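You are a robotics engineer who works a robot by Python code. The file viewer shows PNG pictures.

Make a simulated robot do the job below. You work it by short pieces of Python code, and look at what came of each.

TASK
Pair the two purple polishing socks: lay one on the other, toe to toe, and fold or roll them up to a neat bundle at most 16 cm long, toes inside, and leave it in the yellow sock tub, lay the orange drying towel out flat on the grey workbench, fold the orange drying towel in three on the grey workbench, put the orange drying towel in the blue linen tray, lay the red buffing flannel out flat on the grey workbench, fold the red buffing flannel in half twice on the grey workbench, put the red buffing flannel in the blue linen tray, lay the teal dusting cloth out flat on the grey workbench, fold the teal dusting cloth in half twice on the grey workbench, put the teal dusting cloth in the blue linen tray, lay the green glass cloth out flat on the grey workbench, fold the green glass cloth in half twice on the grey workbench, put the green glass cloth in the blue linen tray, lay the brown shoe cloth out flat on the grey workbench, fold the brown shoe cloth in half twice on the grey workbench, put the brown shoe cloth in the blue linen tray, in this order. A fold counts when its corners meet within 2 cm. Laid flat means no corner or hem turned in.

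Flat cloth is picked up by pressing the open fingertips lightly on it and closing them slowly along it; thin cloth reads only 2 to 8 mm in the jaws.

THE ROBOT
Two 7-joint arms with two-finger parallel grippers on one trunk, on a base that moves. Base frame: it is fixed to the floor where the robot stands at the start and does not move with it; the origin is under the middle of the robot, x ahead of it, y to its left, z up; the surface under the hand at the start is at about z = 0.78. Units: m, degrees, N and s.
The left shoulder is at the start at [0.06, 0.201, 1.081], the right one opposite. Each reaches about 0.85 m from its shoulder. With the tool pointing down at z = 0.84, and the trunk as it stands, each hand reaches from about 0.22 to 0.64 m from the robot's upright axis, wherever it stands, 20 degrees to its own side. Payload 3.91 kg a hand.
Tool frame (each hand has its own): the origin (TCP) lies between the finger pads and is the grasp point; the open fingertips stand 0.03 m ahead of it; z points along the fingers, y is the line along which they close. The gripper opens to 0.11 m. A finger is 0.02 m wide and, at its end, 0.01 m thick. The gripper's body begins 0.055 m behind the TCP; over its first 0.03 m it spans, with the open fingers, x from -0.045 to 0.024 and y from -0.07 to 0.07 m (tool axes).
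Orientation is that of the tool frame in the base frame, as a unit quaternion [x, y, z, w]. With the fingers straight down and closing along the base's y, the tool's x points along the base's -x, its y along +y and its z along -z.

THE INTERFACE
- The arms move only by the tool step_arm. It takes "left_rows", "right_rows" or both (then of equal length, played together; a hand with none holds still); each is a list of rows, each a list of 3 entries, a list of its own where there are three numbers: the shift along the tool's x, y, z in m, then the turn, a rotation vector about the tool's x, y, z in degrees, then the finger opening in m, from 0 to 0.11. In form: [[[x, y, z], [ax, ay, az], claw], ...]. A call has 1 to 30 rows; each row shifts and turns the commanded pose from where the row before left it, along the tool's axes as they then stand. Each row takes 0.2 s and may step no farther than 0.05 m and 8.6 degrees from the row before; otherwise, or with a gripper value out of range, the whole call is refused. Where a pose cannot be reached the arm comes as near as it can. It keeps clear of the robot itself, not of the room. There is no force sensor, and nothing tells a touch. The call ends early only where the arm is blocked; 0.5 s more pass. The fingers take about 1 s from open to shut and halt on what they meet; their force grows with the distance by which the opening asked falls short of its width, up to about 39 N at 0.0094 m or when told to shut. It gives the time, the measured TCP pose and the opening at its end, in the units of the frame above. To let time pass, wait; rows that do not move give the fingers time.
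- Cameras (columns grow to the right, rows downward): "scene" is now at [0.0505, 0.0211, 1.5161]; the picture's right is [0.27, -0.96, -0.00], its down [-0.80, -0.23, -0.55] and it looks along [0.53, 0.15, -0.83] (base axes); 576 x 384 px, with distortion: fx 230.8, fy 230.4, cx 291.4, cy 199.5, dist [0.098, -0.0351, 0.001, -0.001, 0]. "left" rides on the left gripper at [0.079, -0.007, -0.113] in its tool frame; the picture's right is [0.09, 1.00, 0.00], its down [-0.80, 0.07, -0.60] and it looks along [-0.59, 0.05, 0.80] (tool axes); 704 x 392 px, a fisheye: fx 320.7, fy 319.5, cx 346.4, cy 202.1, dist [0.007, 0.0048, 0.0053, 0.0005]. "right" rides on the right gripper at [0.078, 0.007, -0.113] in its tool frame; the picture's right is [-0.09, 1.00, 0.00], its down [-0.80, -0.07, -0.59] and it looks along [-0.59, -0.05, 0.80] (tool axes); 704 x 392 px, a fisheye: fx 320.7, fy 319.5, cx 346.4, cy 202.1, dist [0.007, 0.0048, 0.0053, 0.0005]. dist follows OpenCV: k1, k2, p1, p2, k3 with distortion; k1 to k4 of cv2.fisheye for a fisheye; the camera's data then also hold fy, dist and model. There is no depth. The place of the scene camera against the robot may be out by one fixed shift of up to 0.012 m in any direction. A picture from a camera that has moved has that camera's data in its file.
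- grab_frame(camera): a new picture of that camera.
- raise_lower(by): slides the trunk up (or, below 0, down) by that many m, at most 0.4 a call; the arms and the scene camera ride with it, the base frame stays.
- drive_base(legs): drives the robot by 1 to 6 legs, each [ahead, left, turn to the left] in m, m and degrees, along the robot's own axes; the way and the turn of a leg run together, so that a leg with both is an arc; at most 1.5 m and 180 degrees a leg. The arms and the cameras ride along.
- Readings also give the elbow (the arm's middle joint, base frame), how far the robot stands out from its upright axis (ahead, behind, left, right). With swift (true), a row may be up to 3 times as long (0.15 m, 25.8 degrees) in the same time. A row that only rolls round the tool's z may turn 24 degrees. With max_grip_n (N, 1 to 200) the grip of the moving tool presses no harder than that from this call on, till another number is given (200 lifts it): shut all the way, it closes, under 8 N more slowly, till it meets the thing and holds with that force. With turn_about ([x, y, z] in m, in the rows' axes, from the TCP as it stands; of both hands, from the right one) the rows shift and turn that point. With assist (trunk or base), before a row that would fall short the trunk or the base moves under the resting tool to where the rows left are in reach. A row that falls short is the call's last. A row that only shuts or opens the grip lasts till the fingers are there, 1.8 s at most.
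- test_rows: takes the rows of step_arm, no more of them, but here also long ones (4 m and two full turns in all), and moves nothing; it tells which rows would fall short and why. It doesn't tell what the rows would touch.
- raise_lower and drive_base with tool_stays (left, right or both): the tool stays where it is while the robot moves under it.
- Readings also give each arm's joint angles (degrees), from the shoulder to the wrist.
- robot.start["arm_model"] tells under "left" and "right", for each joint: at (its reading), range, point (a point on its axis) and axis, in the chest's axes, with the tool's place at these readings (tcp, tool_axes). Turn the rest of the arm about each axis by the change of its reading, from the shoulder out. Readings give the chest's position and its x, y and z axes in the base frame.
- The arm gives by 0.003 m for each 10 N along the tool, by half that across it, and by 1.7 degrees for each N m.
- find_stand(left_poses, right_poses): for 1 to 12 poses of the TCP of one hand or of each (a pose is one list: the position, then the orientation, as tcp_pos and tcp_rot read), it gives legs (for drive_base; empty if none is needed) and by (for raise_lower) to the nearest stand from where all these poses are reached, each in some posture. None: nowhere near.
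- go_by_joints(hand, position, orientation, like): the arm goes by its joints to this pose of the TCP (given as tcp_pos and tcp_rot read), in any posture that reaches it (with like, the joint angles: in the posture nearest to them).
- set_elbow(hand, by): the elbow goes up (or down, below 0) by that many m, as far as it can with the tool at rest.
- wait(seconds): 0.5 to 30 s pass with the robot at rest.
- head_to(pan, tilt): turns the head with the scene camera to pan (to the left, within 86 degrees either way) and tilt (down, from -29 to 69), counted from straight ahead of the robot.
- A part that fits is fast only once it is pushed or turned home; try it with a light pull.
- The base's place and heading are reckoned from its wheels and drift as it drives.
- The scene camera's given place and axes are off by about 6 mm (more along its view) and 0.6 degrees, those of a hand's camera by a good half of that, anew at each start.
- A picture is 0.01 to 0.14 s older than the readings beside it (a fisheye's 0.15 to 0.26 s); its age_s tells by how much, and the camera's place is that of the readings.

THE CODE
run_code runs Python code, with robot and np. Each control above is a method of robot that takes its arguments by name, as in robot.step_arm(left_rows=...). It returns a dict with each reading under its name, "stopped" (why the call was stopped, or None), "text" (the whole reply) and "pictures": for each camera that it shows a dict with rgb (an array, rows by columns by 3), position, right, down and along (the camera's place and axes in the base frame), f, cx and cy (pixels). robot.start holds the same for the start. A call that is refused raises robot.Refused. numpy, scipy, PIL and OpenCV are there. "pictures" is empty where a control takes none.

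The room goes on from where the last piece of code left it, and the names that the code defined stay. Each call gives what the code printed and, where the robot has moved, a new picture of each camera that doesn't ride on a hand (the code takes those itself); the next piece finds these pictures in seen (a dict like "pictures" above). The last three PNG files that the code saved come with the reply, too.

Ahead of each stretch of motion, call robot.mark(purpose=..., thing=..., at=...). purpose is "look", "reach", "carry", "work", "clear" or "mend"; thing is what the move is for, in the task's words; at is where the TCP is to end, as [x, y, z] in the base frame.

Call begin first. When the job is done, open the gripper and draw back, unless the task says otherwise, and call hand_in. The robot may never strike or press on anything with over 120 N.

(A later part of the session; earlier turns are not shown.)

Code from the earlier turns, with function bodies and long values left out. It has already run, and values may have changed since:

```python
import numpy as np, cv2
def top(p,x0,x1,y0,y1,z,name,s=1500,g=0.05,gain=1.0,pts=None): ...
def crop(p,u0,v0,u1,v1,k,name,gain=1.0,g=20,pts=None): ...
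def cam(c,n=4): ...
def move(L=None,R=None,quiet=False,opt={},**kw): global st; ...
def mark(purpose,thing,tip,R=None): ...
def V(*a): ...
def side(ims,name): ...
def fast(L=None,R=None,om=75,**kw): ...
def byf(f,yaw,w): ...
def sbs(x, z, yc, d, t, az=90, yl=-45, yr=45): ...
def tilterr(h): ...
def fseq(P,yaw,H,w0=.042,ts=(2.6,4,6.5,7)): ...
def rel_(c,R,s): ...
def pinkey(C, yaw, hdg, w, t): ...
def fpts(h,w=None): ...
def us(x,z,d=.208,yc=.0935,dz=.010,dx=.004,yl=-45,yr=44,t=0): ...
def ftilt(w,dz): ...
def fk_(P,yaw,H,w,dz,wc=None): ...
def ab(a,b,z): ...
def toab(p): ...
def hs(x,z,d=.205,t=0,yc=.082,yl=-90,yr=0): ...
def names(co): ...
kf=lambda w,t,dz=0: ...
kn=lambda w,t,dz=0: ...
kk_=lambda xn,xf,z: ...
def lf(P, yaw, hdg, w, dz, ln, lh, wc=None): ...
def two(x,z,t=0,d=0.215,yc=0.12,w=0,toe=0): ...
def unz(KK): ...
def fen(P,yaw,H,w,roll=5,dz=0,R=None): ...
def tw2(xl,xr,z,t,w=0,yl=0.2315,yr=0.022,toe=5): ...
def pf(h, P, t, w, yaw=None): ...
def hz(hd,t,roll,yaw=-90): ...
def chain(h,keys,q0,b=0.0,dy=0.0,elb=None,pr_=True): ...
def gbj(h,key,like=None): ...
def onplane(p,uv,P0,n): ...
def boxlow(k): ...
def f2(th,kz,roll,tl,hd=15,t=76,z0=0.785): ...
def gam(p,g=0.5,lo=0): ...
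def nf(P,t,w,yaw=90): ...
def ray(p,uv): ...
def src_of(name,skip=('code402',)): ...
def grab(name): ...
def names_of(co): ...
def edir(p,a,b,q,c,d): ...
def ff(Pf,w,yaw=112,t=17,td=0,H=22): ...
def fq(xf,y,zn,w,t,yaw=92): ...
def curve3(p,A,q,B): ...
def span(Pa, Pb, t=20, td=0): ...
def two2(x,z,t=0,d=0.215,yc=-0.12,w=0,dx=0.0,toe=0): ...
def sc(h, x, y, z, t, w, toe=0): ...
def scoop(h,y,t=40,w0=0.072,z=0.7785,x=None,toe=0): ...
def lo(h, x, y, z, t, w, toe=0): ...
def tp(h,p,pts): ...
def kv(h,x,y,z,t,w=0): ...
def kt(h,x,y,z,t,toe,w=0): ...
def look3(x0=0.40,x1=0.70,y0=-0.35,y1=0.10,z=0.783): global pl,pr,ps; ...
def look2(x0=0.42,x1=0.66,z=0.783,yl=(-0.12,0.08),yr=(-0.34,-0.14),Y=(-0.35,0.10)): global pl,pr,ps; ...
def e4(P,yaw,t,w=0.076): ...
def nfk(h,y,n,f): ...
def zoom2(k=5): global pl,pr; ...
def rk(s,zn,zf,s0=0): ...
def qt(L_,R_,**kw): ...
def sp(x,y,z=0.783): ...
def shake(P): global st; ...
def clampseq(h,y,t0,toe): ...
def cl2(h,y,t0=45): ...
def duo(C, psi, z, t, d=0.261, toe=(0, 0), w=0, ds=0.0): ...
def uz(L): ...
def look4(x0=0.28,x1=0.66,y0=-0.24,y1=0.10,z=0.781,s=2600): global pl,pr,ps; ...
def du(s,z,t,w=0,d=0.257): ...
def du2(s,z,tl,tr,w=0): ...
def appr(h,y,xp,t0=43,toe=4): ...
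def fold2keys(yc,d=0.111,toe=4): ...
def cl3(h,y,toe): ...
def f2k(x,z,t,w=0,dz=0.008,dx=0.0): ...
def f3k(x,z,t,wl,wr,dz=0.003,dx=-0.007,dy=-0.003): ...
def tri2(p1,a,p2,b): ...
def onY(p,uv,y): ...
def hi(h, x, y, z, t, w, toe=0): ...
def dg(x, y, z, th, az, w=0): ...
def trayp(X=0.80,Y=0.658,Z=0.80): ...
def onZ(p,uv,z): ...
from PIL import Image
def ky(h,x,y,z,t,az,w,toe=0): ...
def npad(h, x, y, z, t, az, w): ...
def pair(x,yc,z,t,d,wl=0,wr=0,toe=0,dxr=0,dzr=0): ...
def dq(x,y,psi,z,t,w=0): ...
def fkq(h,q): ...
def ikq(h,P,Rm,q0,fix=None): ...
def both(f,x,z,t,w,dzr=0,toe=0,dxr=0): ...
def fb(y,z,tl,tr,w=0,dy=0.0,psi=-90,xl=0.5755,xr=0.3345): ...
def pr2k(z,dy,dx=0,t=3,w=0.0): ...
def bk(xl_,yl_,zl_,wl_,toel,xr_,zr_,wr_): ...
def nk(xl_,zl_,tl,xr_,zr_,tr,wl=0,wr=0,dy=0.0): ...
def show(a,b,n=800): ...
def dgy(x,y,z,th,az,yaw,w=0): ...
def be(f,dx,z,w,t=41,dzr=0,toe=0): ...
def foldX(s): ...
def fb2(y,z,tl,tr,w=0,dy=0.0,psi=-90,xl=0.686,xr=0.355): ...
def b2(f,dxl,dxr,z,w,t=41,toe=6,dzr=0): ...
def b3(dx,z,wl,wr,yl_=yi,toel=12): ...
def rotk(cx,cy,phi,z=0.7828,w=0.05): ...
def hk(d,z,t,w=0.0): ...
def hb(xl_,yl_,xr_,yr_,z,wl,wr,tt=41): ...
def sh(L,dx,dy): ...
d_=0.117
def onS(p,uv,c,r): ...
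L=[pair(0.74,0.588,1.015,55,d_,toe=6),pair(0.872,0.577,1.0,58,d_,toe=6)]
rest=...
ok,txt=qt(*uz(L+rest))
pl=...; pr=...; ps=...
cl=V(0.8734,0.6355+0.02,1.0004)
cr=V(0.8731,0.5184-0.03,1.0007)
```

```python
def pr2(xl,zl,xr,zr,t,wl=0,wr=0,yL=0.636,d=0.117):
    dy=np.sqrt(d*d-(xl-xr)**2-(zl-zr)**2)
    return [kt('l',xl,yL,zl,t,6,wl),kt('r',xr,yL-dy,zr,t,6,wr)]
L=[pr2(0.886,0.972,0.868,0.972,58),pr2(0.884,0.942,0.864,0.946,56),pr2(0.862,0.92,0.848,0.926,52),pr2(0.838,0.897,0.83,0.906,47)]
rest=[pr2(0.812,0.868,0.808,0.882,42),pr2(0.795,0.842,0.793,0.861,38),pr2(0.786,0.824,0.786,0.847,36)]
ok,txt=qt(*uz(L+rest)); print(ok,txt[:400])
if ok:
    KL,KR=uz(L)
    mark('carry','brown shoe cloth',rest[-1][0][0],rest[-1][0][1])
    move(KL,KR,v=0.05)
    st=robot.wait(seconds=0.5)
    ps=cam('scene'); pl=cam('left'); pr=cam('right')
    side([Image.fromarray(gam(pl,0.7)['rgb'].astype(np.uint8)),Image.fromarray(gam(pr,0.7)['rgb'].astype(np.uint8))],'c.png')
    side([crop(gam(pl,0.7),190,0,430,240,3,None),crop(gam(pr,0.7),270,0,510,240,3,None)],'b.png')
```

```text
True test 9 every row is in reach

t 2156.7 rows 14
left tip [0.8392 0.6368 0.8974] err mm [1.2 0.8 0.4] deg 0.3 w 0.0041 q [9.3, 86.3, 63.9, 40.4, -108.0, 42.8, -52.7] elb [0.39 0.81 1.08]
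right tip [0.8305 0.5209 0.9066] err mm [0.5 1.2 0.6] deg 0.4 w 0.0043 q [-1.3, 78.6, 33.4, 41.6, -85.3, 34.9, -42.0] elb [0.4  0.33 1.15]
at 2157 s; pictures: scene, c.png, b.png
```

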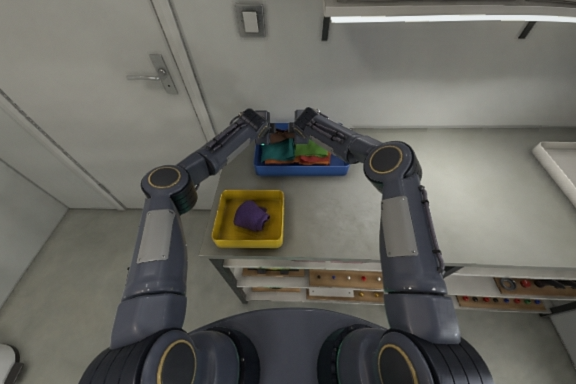

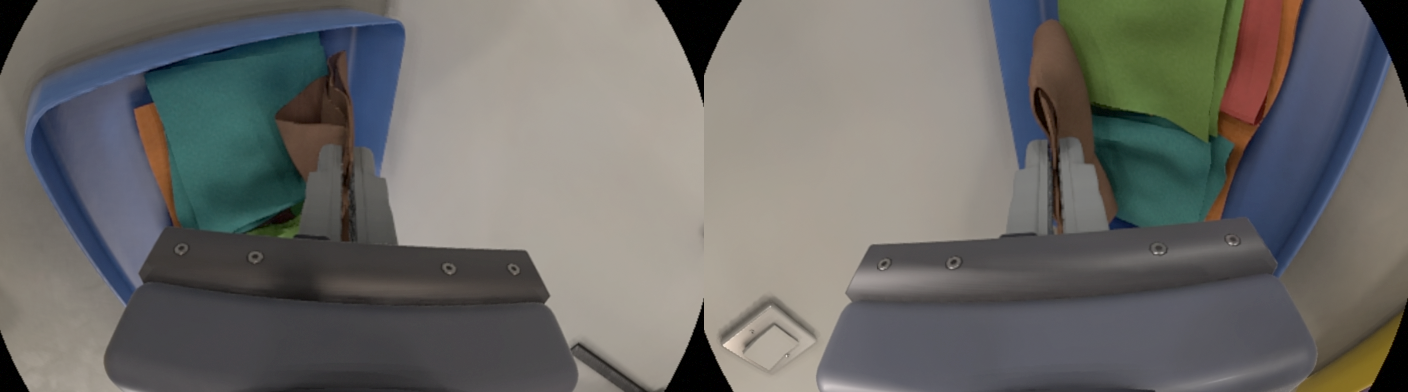

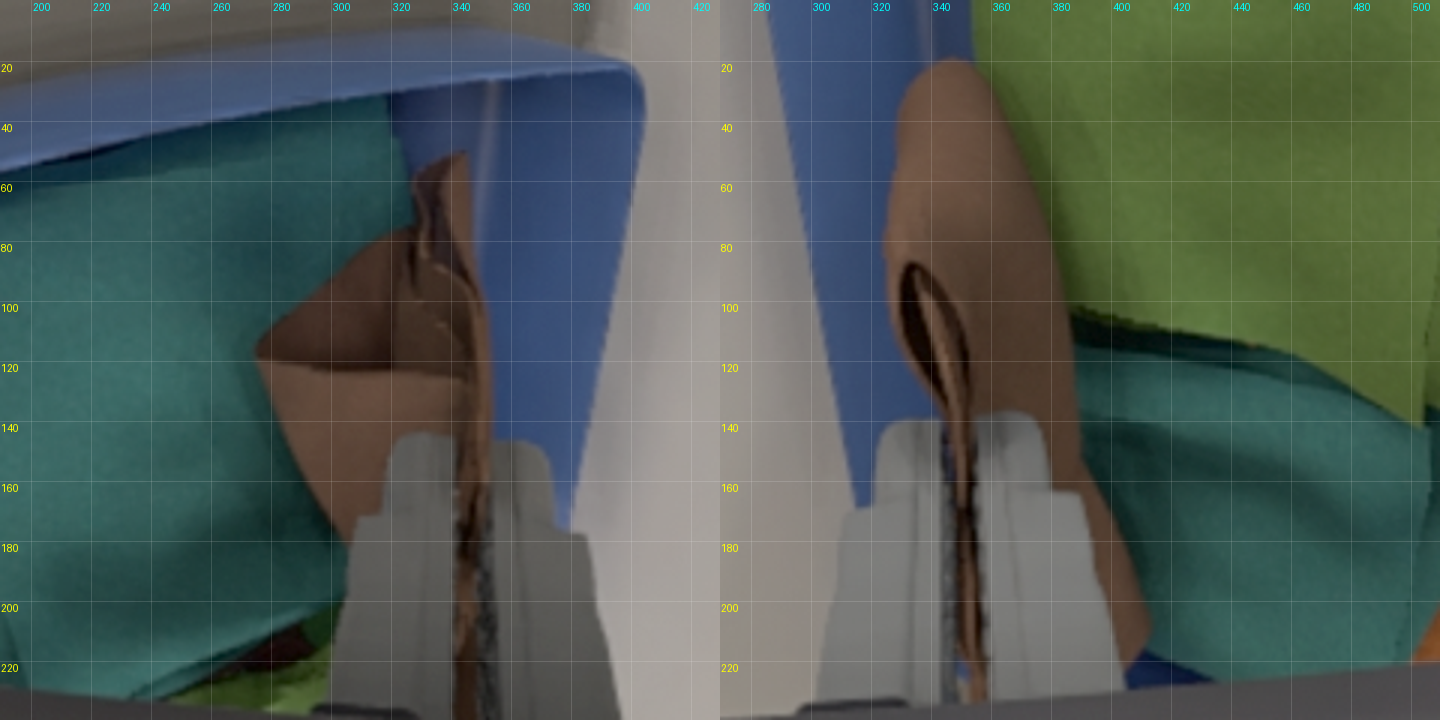

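```python
L=[pr2(0.812,0.872,0.808,0.885,42),pr2(0.794,0.846,0.792,0.864,38),pr2(0.784,0.827,0.784,0.849,36)]
KL,KR=uz(L)
ok,txt=qt(KL,KR); print(ok,txt[:400])
if ok:
    move(KL,KR,v=0.04)
    st=robot.wait(seconds=0.5)
    ps=cam('scene'); pl=cam('left'); pr=cam('right')
    side([Image.fromarray(gam(pl,0.7)['rgb'].astype(np.uint8)),Image.fromarray(gam(pr,0.7)['rgb'].astype(np.uint8))],'c.png')
    side([crop(gam(pl,0.6),260,10,500,250,3,None),crop(gam(pr,0.6),210,10,450,250,3,None)],'b.png')
    crop(ps,240,95,360,185,8,'a.png',gain=1.4)
```

```text
True test 5 every row is in reach

t 2160.4 rows 13
left tip [0.7846 0.6349 0.8286] err mm [ 0.6 -1.1  1.6] deg 0.3 w 0.0041 q [14.1, 89.0, 64.8, 48.6, -107.2, 50.3, -50.4] elb [0.38 0.83 1.06]
right tip [0.785  0.5228 0.8496] err mm [1.  1.8 0.6] deg 0.3 w 0.0043 q [1.0, 79.7, 35.1, 46.7, -81.3, 40.9, -43.3] elb [0.4  0.32 1.13]
at 2161 s; pictures: scene, c.png, b.png, a.png
```

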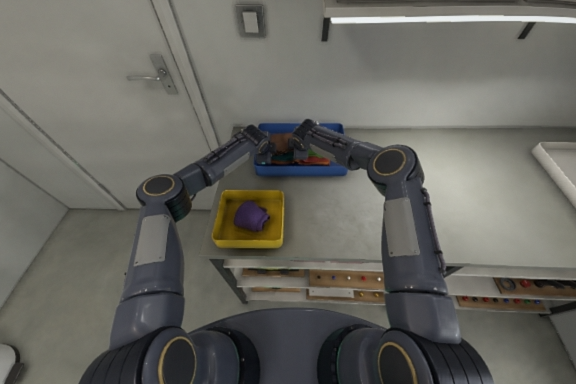

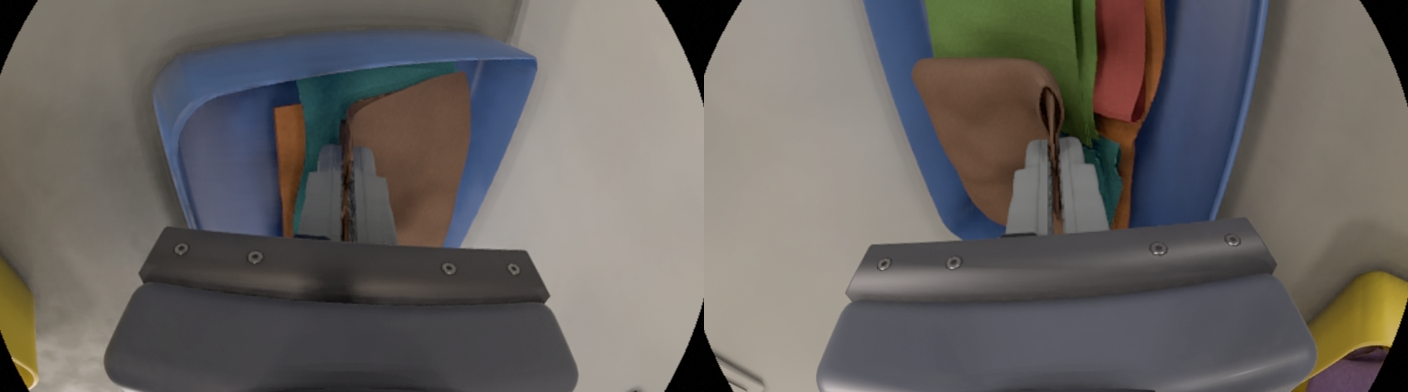

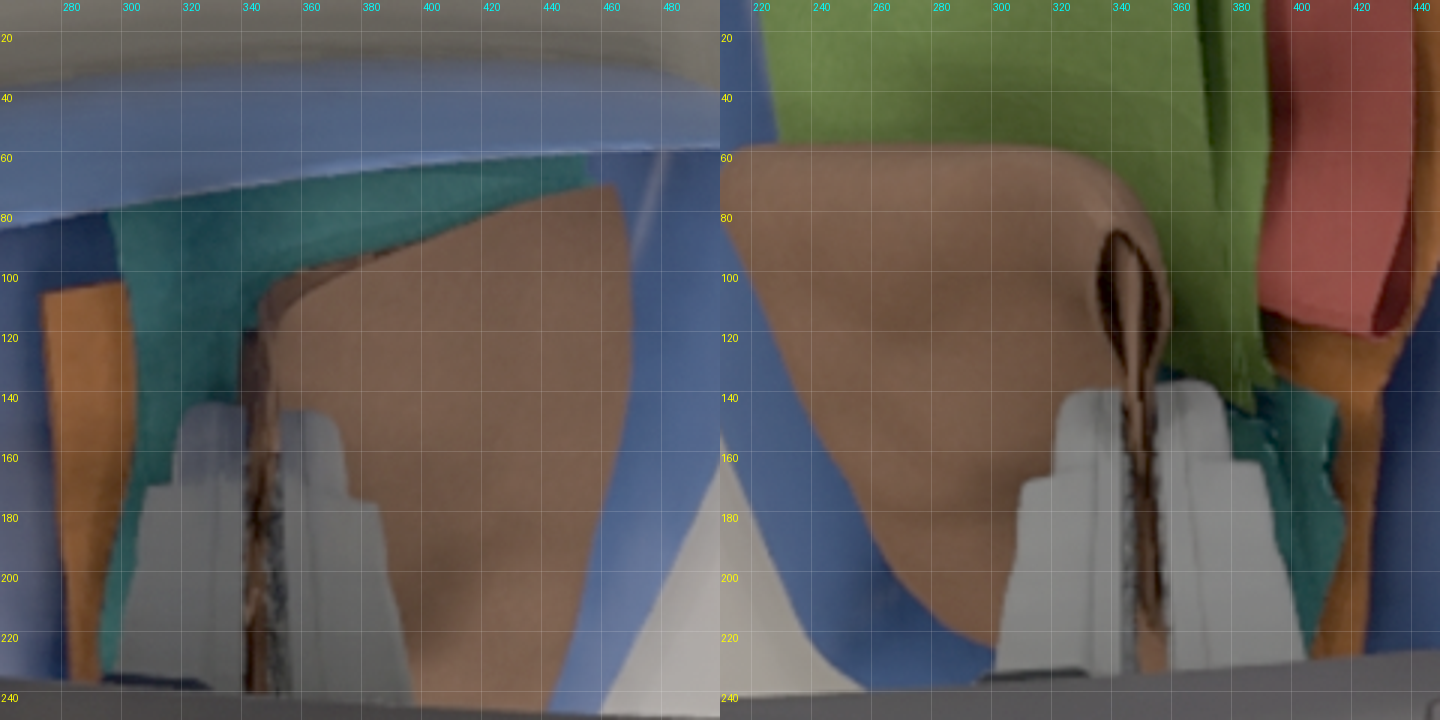

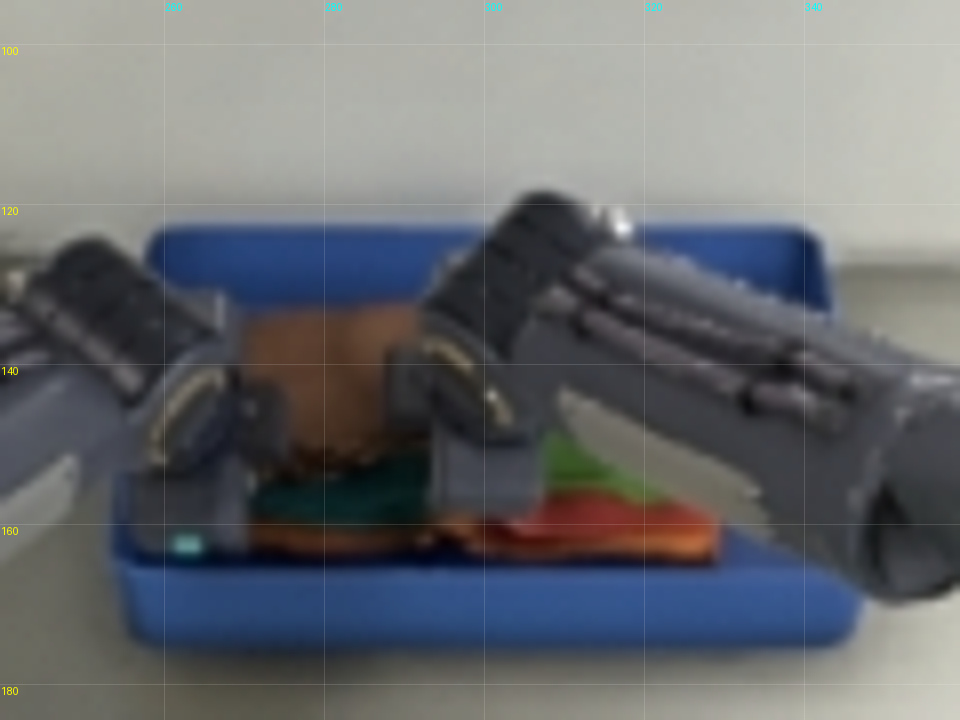

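```python
def o2(dx,dz,w,t=36): return [kt('l',0.784+dx,0.636,0.825+dz,t,6,w),kt('r',0.784+dx,0.521,0.849+dz,t,6,w)]
L=[o2(0,0,0.016),o2(-0.017,0.004,0.016),o2(-0.031,0.014,0.018,34),o2(-0.05,0.056,0.025,34)]
KL,KR=uz(L)
ok,txt=qt(KL,KR); print(ok,txt[:400])
if ok:
    mark('clear','brown shoe cloth',KL[-1][0],KL[-1][1])
    move(KL[:1],KR[:1],v=0.03)
    move(KL[1:],KR[1:],v=0.04)
    st=robot.wait(seconds=0.8)
    ps=cam('scene'); pl=cam('left'); pr=cam('right')
    side([Image.fromarray(gam(pl,0.7)['rgb'].astype(np.uint8)),Image.fromarray(gam(pr,0.7)['rgb'].astype(np.uint8))],'c.png')
    side([crop(gam(pl,0.6),300,10,540,250,3,None),crop(gam(pr,0.6),170,10,410,250,3,None)],'b.png')
    crop(ps,240,95,360,185,8,'a.png',gain=1.4)
```

```text
True test 6 every row is in reach

t 2166.9 rows 3
left tip [0.7837 0.6351 0.8272] err mm [-0.3 -0.9  2.2] deg 0.2 w 0.0164 q [14.1, 89.2, 64.7, 48.3, -107.1, 50.1, -50.6] elb [0.39 0.83 1.05]
right tip [0.7848 0.5231 0.8497] err mm [0.8 2.1 0.7] deg 0.1 w 0.0162 q [1.0, 79.8, 35.1, 46.5, -81.1, 41.1, -43.5] elb [0.4  0.32 1.13]
t 2170.2 rows 12
left tip [0.7335 0.6359 0.8836] err mm [-0.5 -0.1  2.6] deg 0.3 w 0.0254 q [18.5, 79.6, 65.2, 65.5, -105.5, 57.7, -41.7] elb [0.37 0.87 1.1 ]
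right tip [0.7338 0.5211 0.9068] err mm [-0.2  0.1  1.8] deg 0.2 w 0.0241 q [2.3, 67.7, 36.2, 63.0, -81.4, 45.4, -35.4] elb [0.38 0.3  1.19]
at 2171 s; pictures: scene, c.png, b.png, a.png
```

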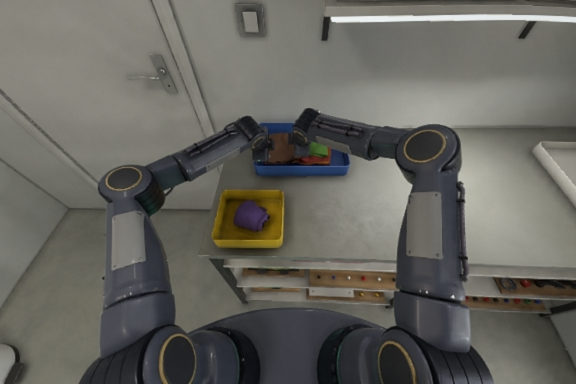

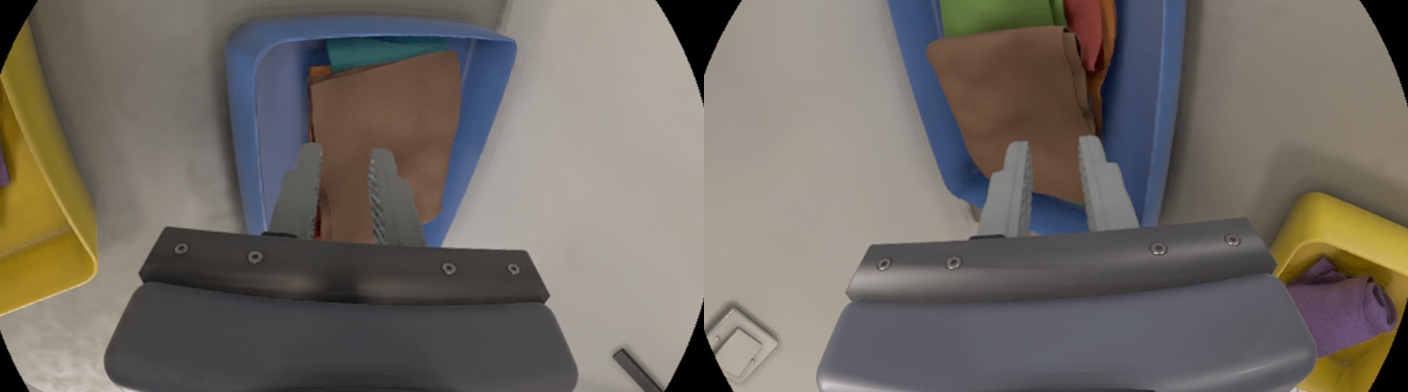

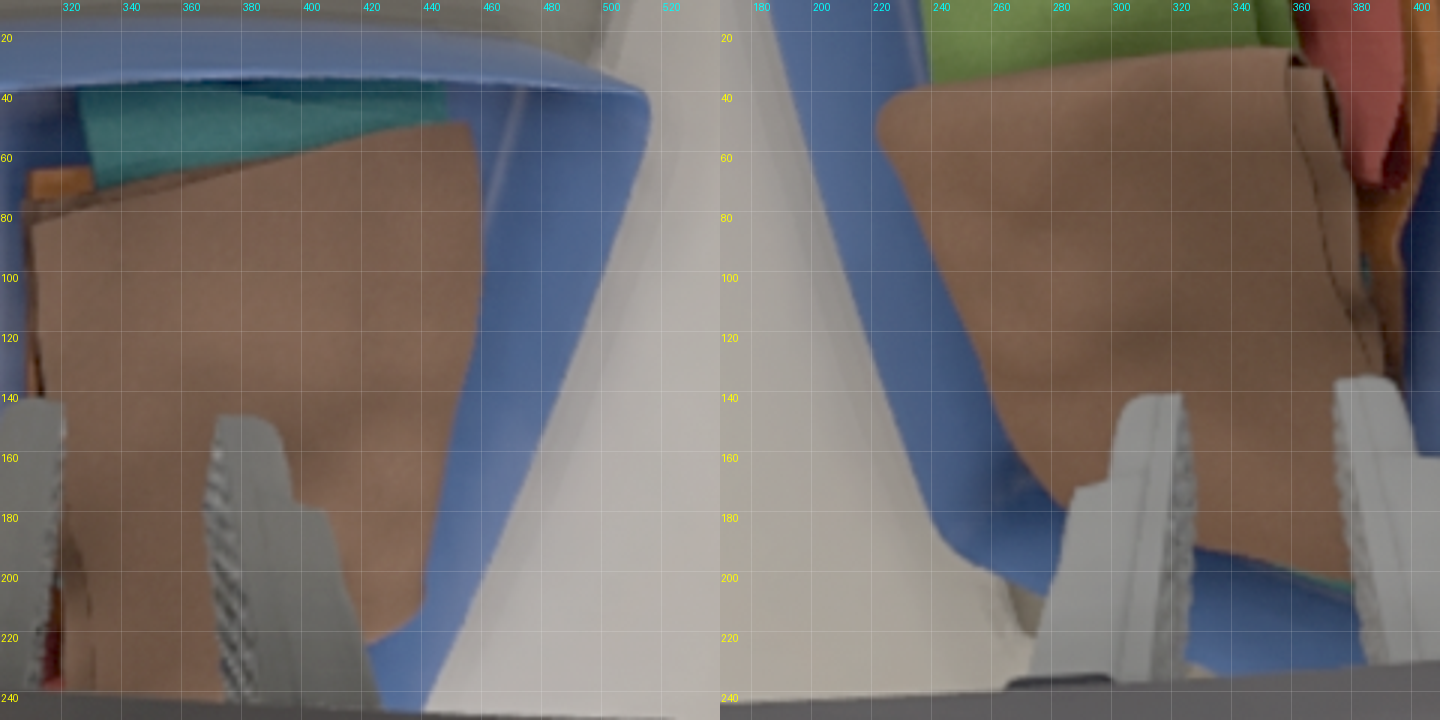

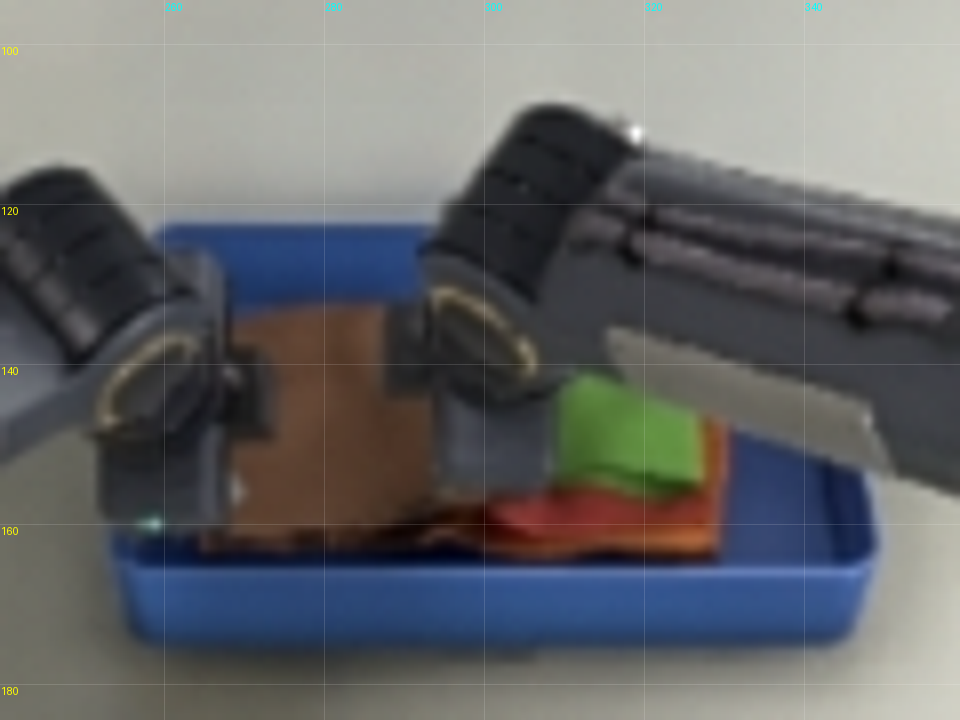

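```python
pl=cam('left',10); pr=cam('right',10)
crop(gam(pl,0.55),290,50,360,120,12,'a.png')
top(gam(pl,0.6),0.72,0.94,0.50,0.70,0.803,'b.png',s=4000,g=0.01)
top(gam(pr,0.6),0.72,0.94,0.44,0.68,0.835,'c.png',s=3600,g=0.02)
```

```text
at 2171 s; pictures: a.png, b.png, c.png
```

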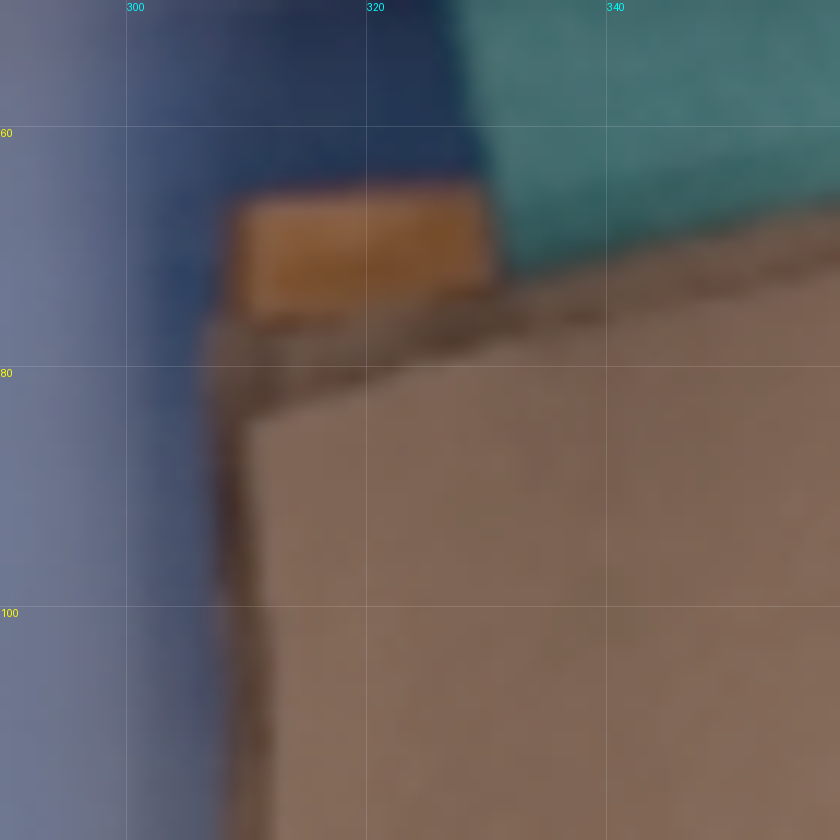

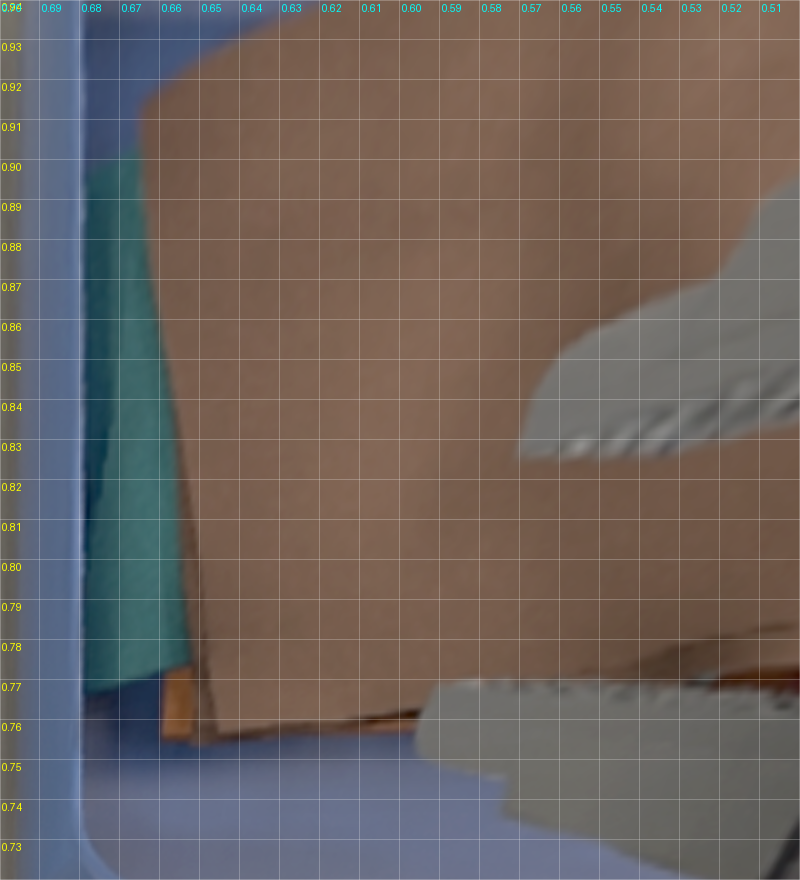

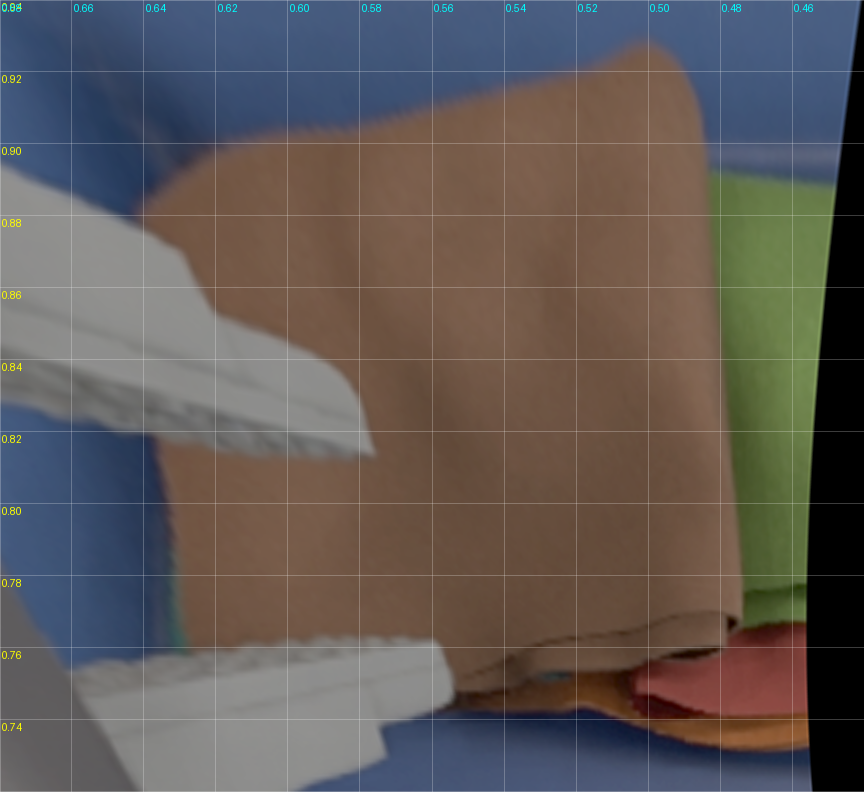

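```python
KL=[kt('l',0.70,0.645,0.935,36,6,0.05),kt('l',0.62,0.69,0.99,38,6,0.09)]
KR=[kt('r',0.71,0.49,0.95,36,6,0.05),kt('r',0.67,0.36,0.975,38,6,0.09)]
ok,txt=qt(KL,KR); print(ok,txt[:400])
if ok:
    mark('clear','brown shoe cloth',KL[-1][0],KL[-1][1])
    move(KL,KR,v=0.1)
    st=robot.wait(seconds=1.0)
    ps=cam('scene',8); pl=cam('left',8); pr=cam('right',8)
    side([Image.fromarray(gam(pl,0.7)['rgb'].astype(np.uint8)),Image.fromarray(gam(pr,0.7)['rgb'].astype(np.uint8))],'c.png')
    side([top(gam(pl,0.7),0.68,0.98,0.30,0.72,0.82,None,s=2000,g=0.02),top(gam(pr,0.7),0.68,0.98,0.30,0.72,0.82,None,s=2000,g=0.02)],'b.png')
    crop(ps,200,105,370,260,6,'a.png',gain=1.4)
```

```text
True test 7 every row is in reach

t 2174.0 rows 12
left tip [0.6213 0.6909 0.9914] err mm [1.3 0.9 1.4] deg 0.5 w 0.0902 q [35.8, 61.0, 75.8, 98.1, -102.8, 64.3, -29.9] elb [0.3  0.97 1.17]
right tip [0.671  0.36   0.9747] err mm [ 1.   0.  -0.3] deg 0.3 w 0.0896 q [25.0, 44.0, 40.3, 89.0, -77.3, 35.3, -41.4] elb [0.28 0.17 1.27]
at 2175 s; pictures: scene, c.png, b.png, a.png
```

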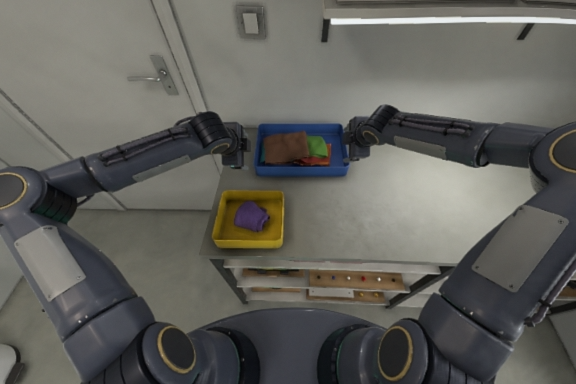

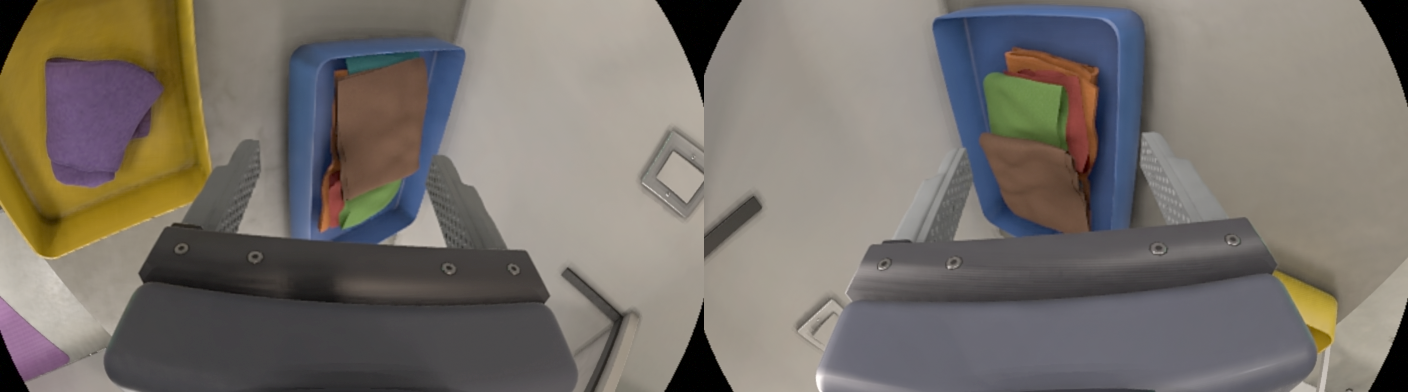

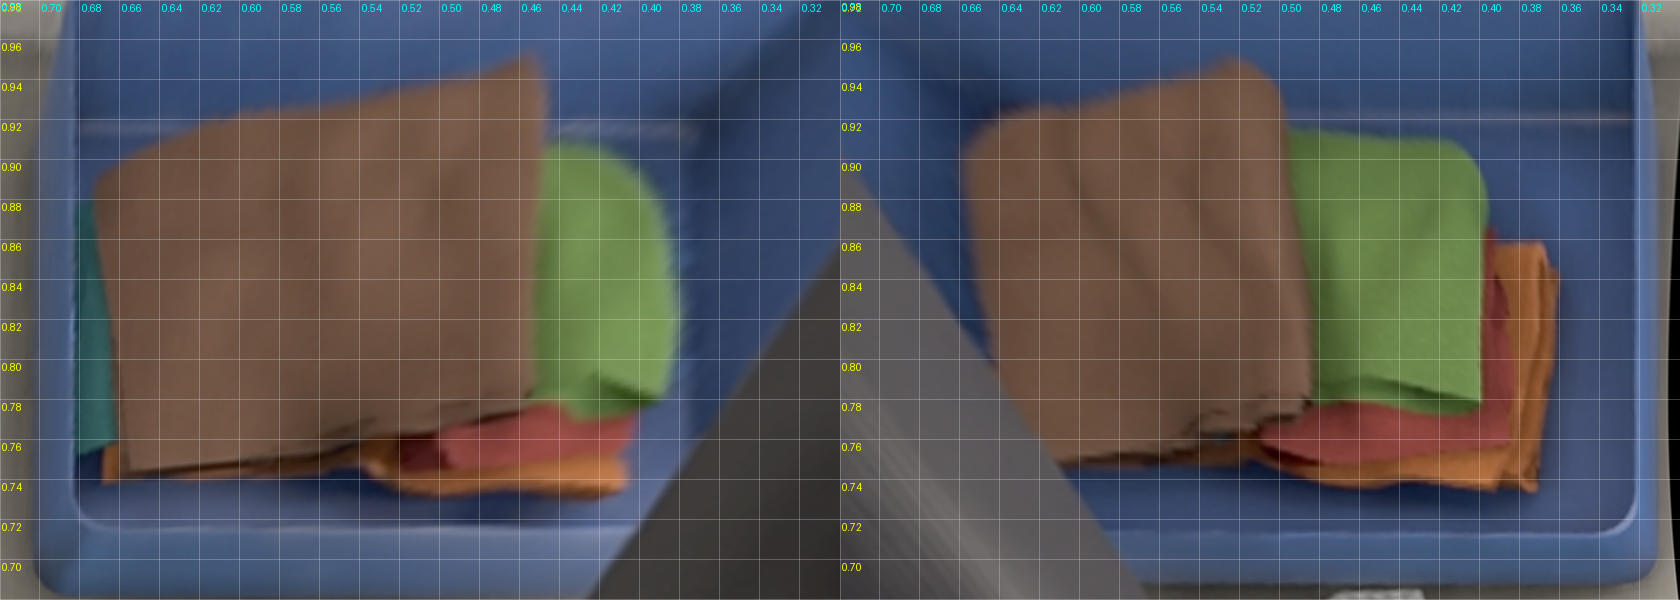

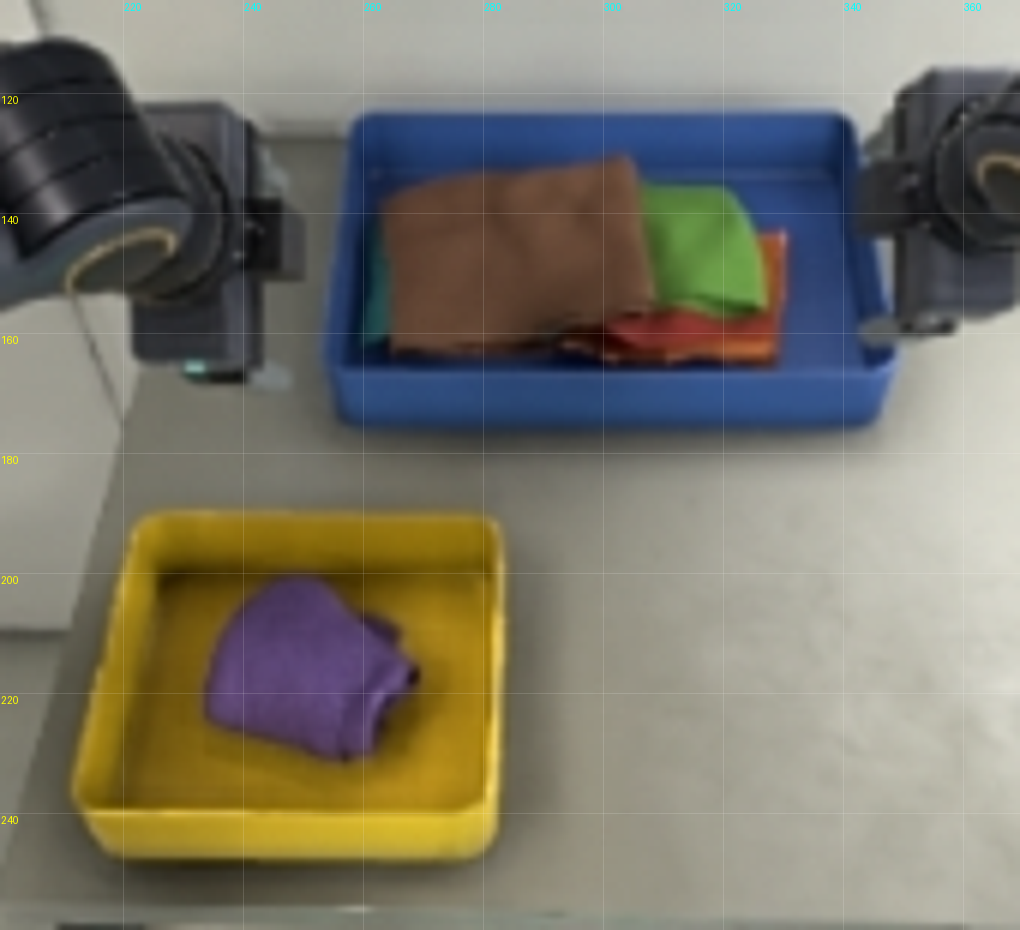

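```python
side([top(gam(pl,0.7),0.37,0.59,0.57,0.79,0.81,None,s=3000,g=0.02),top(ps,0.37,0.59,0.57,0.79,0.81,None,s=3000,g=0.02,gain=1.4)],'a.png')
crop(gam(pr,0.7),270,35,420,185,6,'b.png')
im=pl['rgb'].astype(float); m=((im[...,2]>im[...,1]*1.25)&(im[...,0]>im[...,1]*1.1)); m[:,200:]=0; m[230:]=0
import cv2
n,lab,stt,_=cv2.connectedComponentsWithStats(m.astype(np.uint8)); j=1+np.argmax(stt[1:,4])
c_=max(cv2.findContours((lab==j).astype(np.uint8),cv2.RETR_EXTERNAL,cv2.CHAIN_APPROX_NONE)[0],key=len)[:,0]
for z in (0.795,0.81,0.825):
    P=np.array([onZ(pl,tuple(q),z)[:2] for q in c_[::2]])
    print(z,'longest',np.round(np.max(np.linalg.norm(P[:,None]-P[None],axis=2)),3),np.round(cv2.minAreaRect(P.astype(np.float32)*1000)[1]))
```

```text
0.795 longest 0.137 [126. 108.]
0.81 longest 0.13 [120. 102.]
0.825 longest 0.123 [113.  97.]
at 2175 s; pictures: a.png, b.png
```

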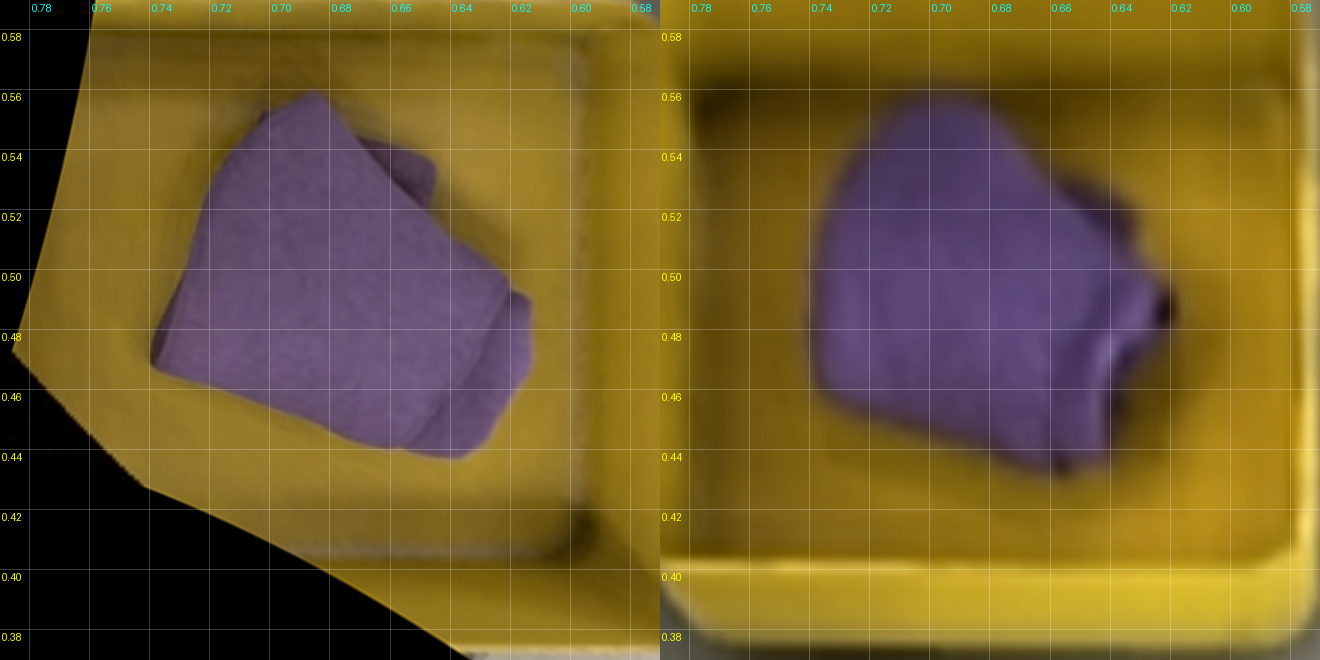

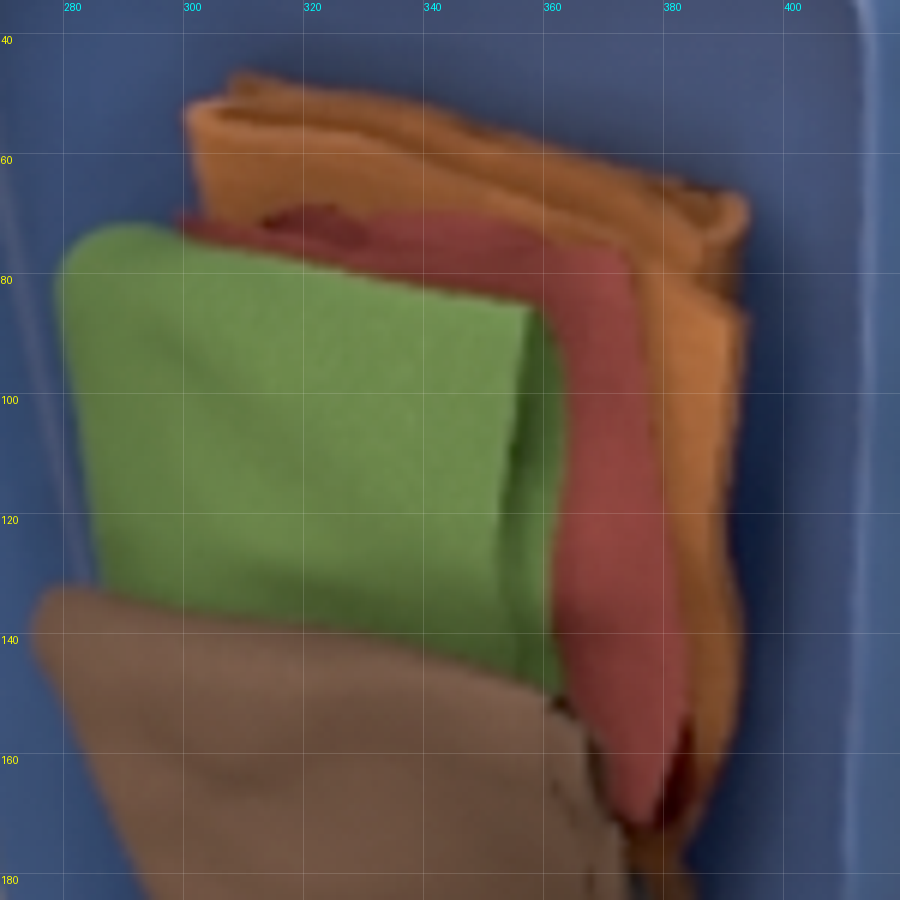

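Request:
hand_in()

```text
Handed in.
```

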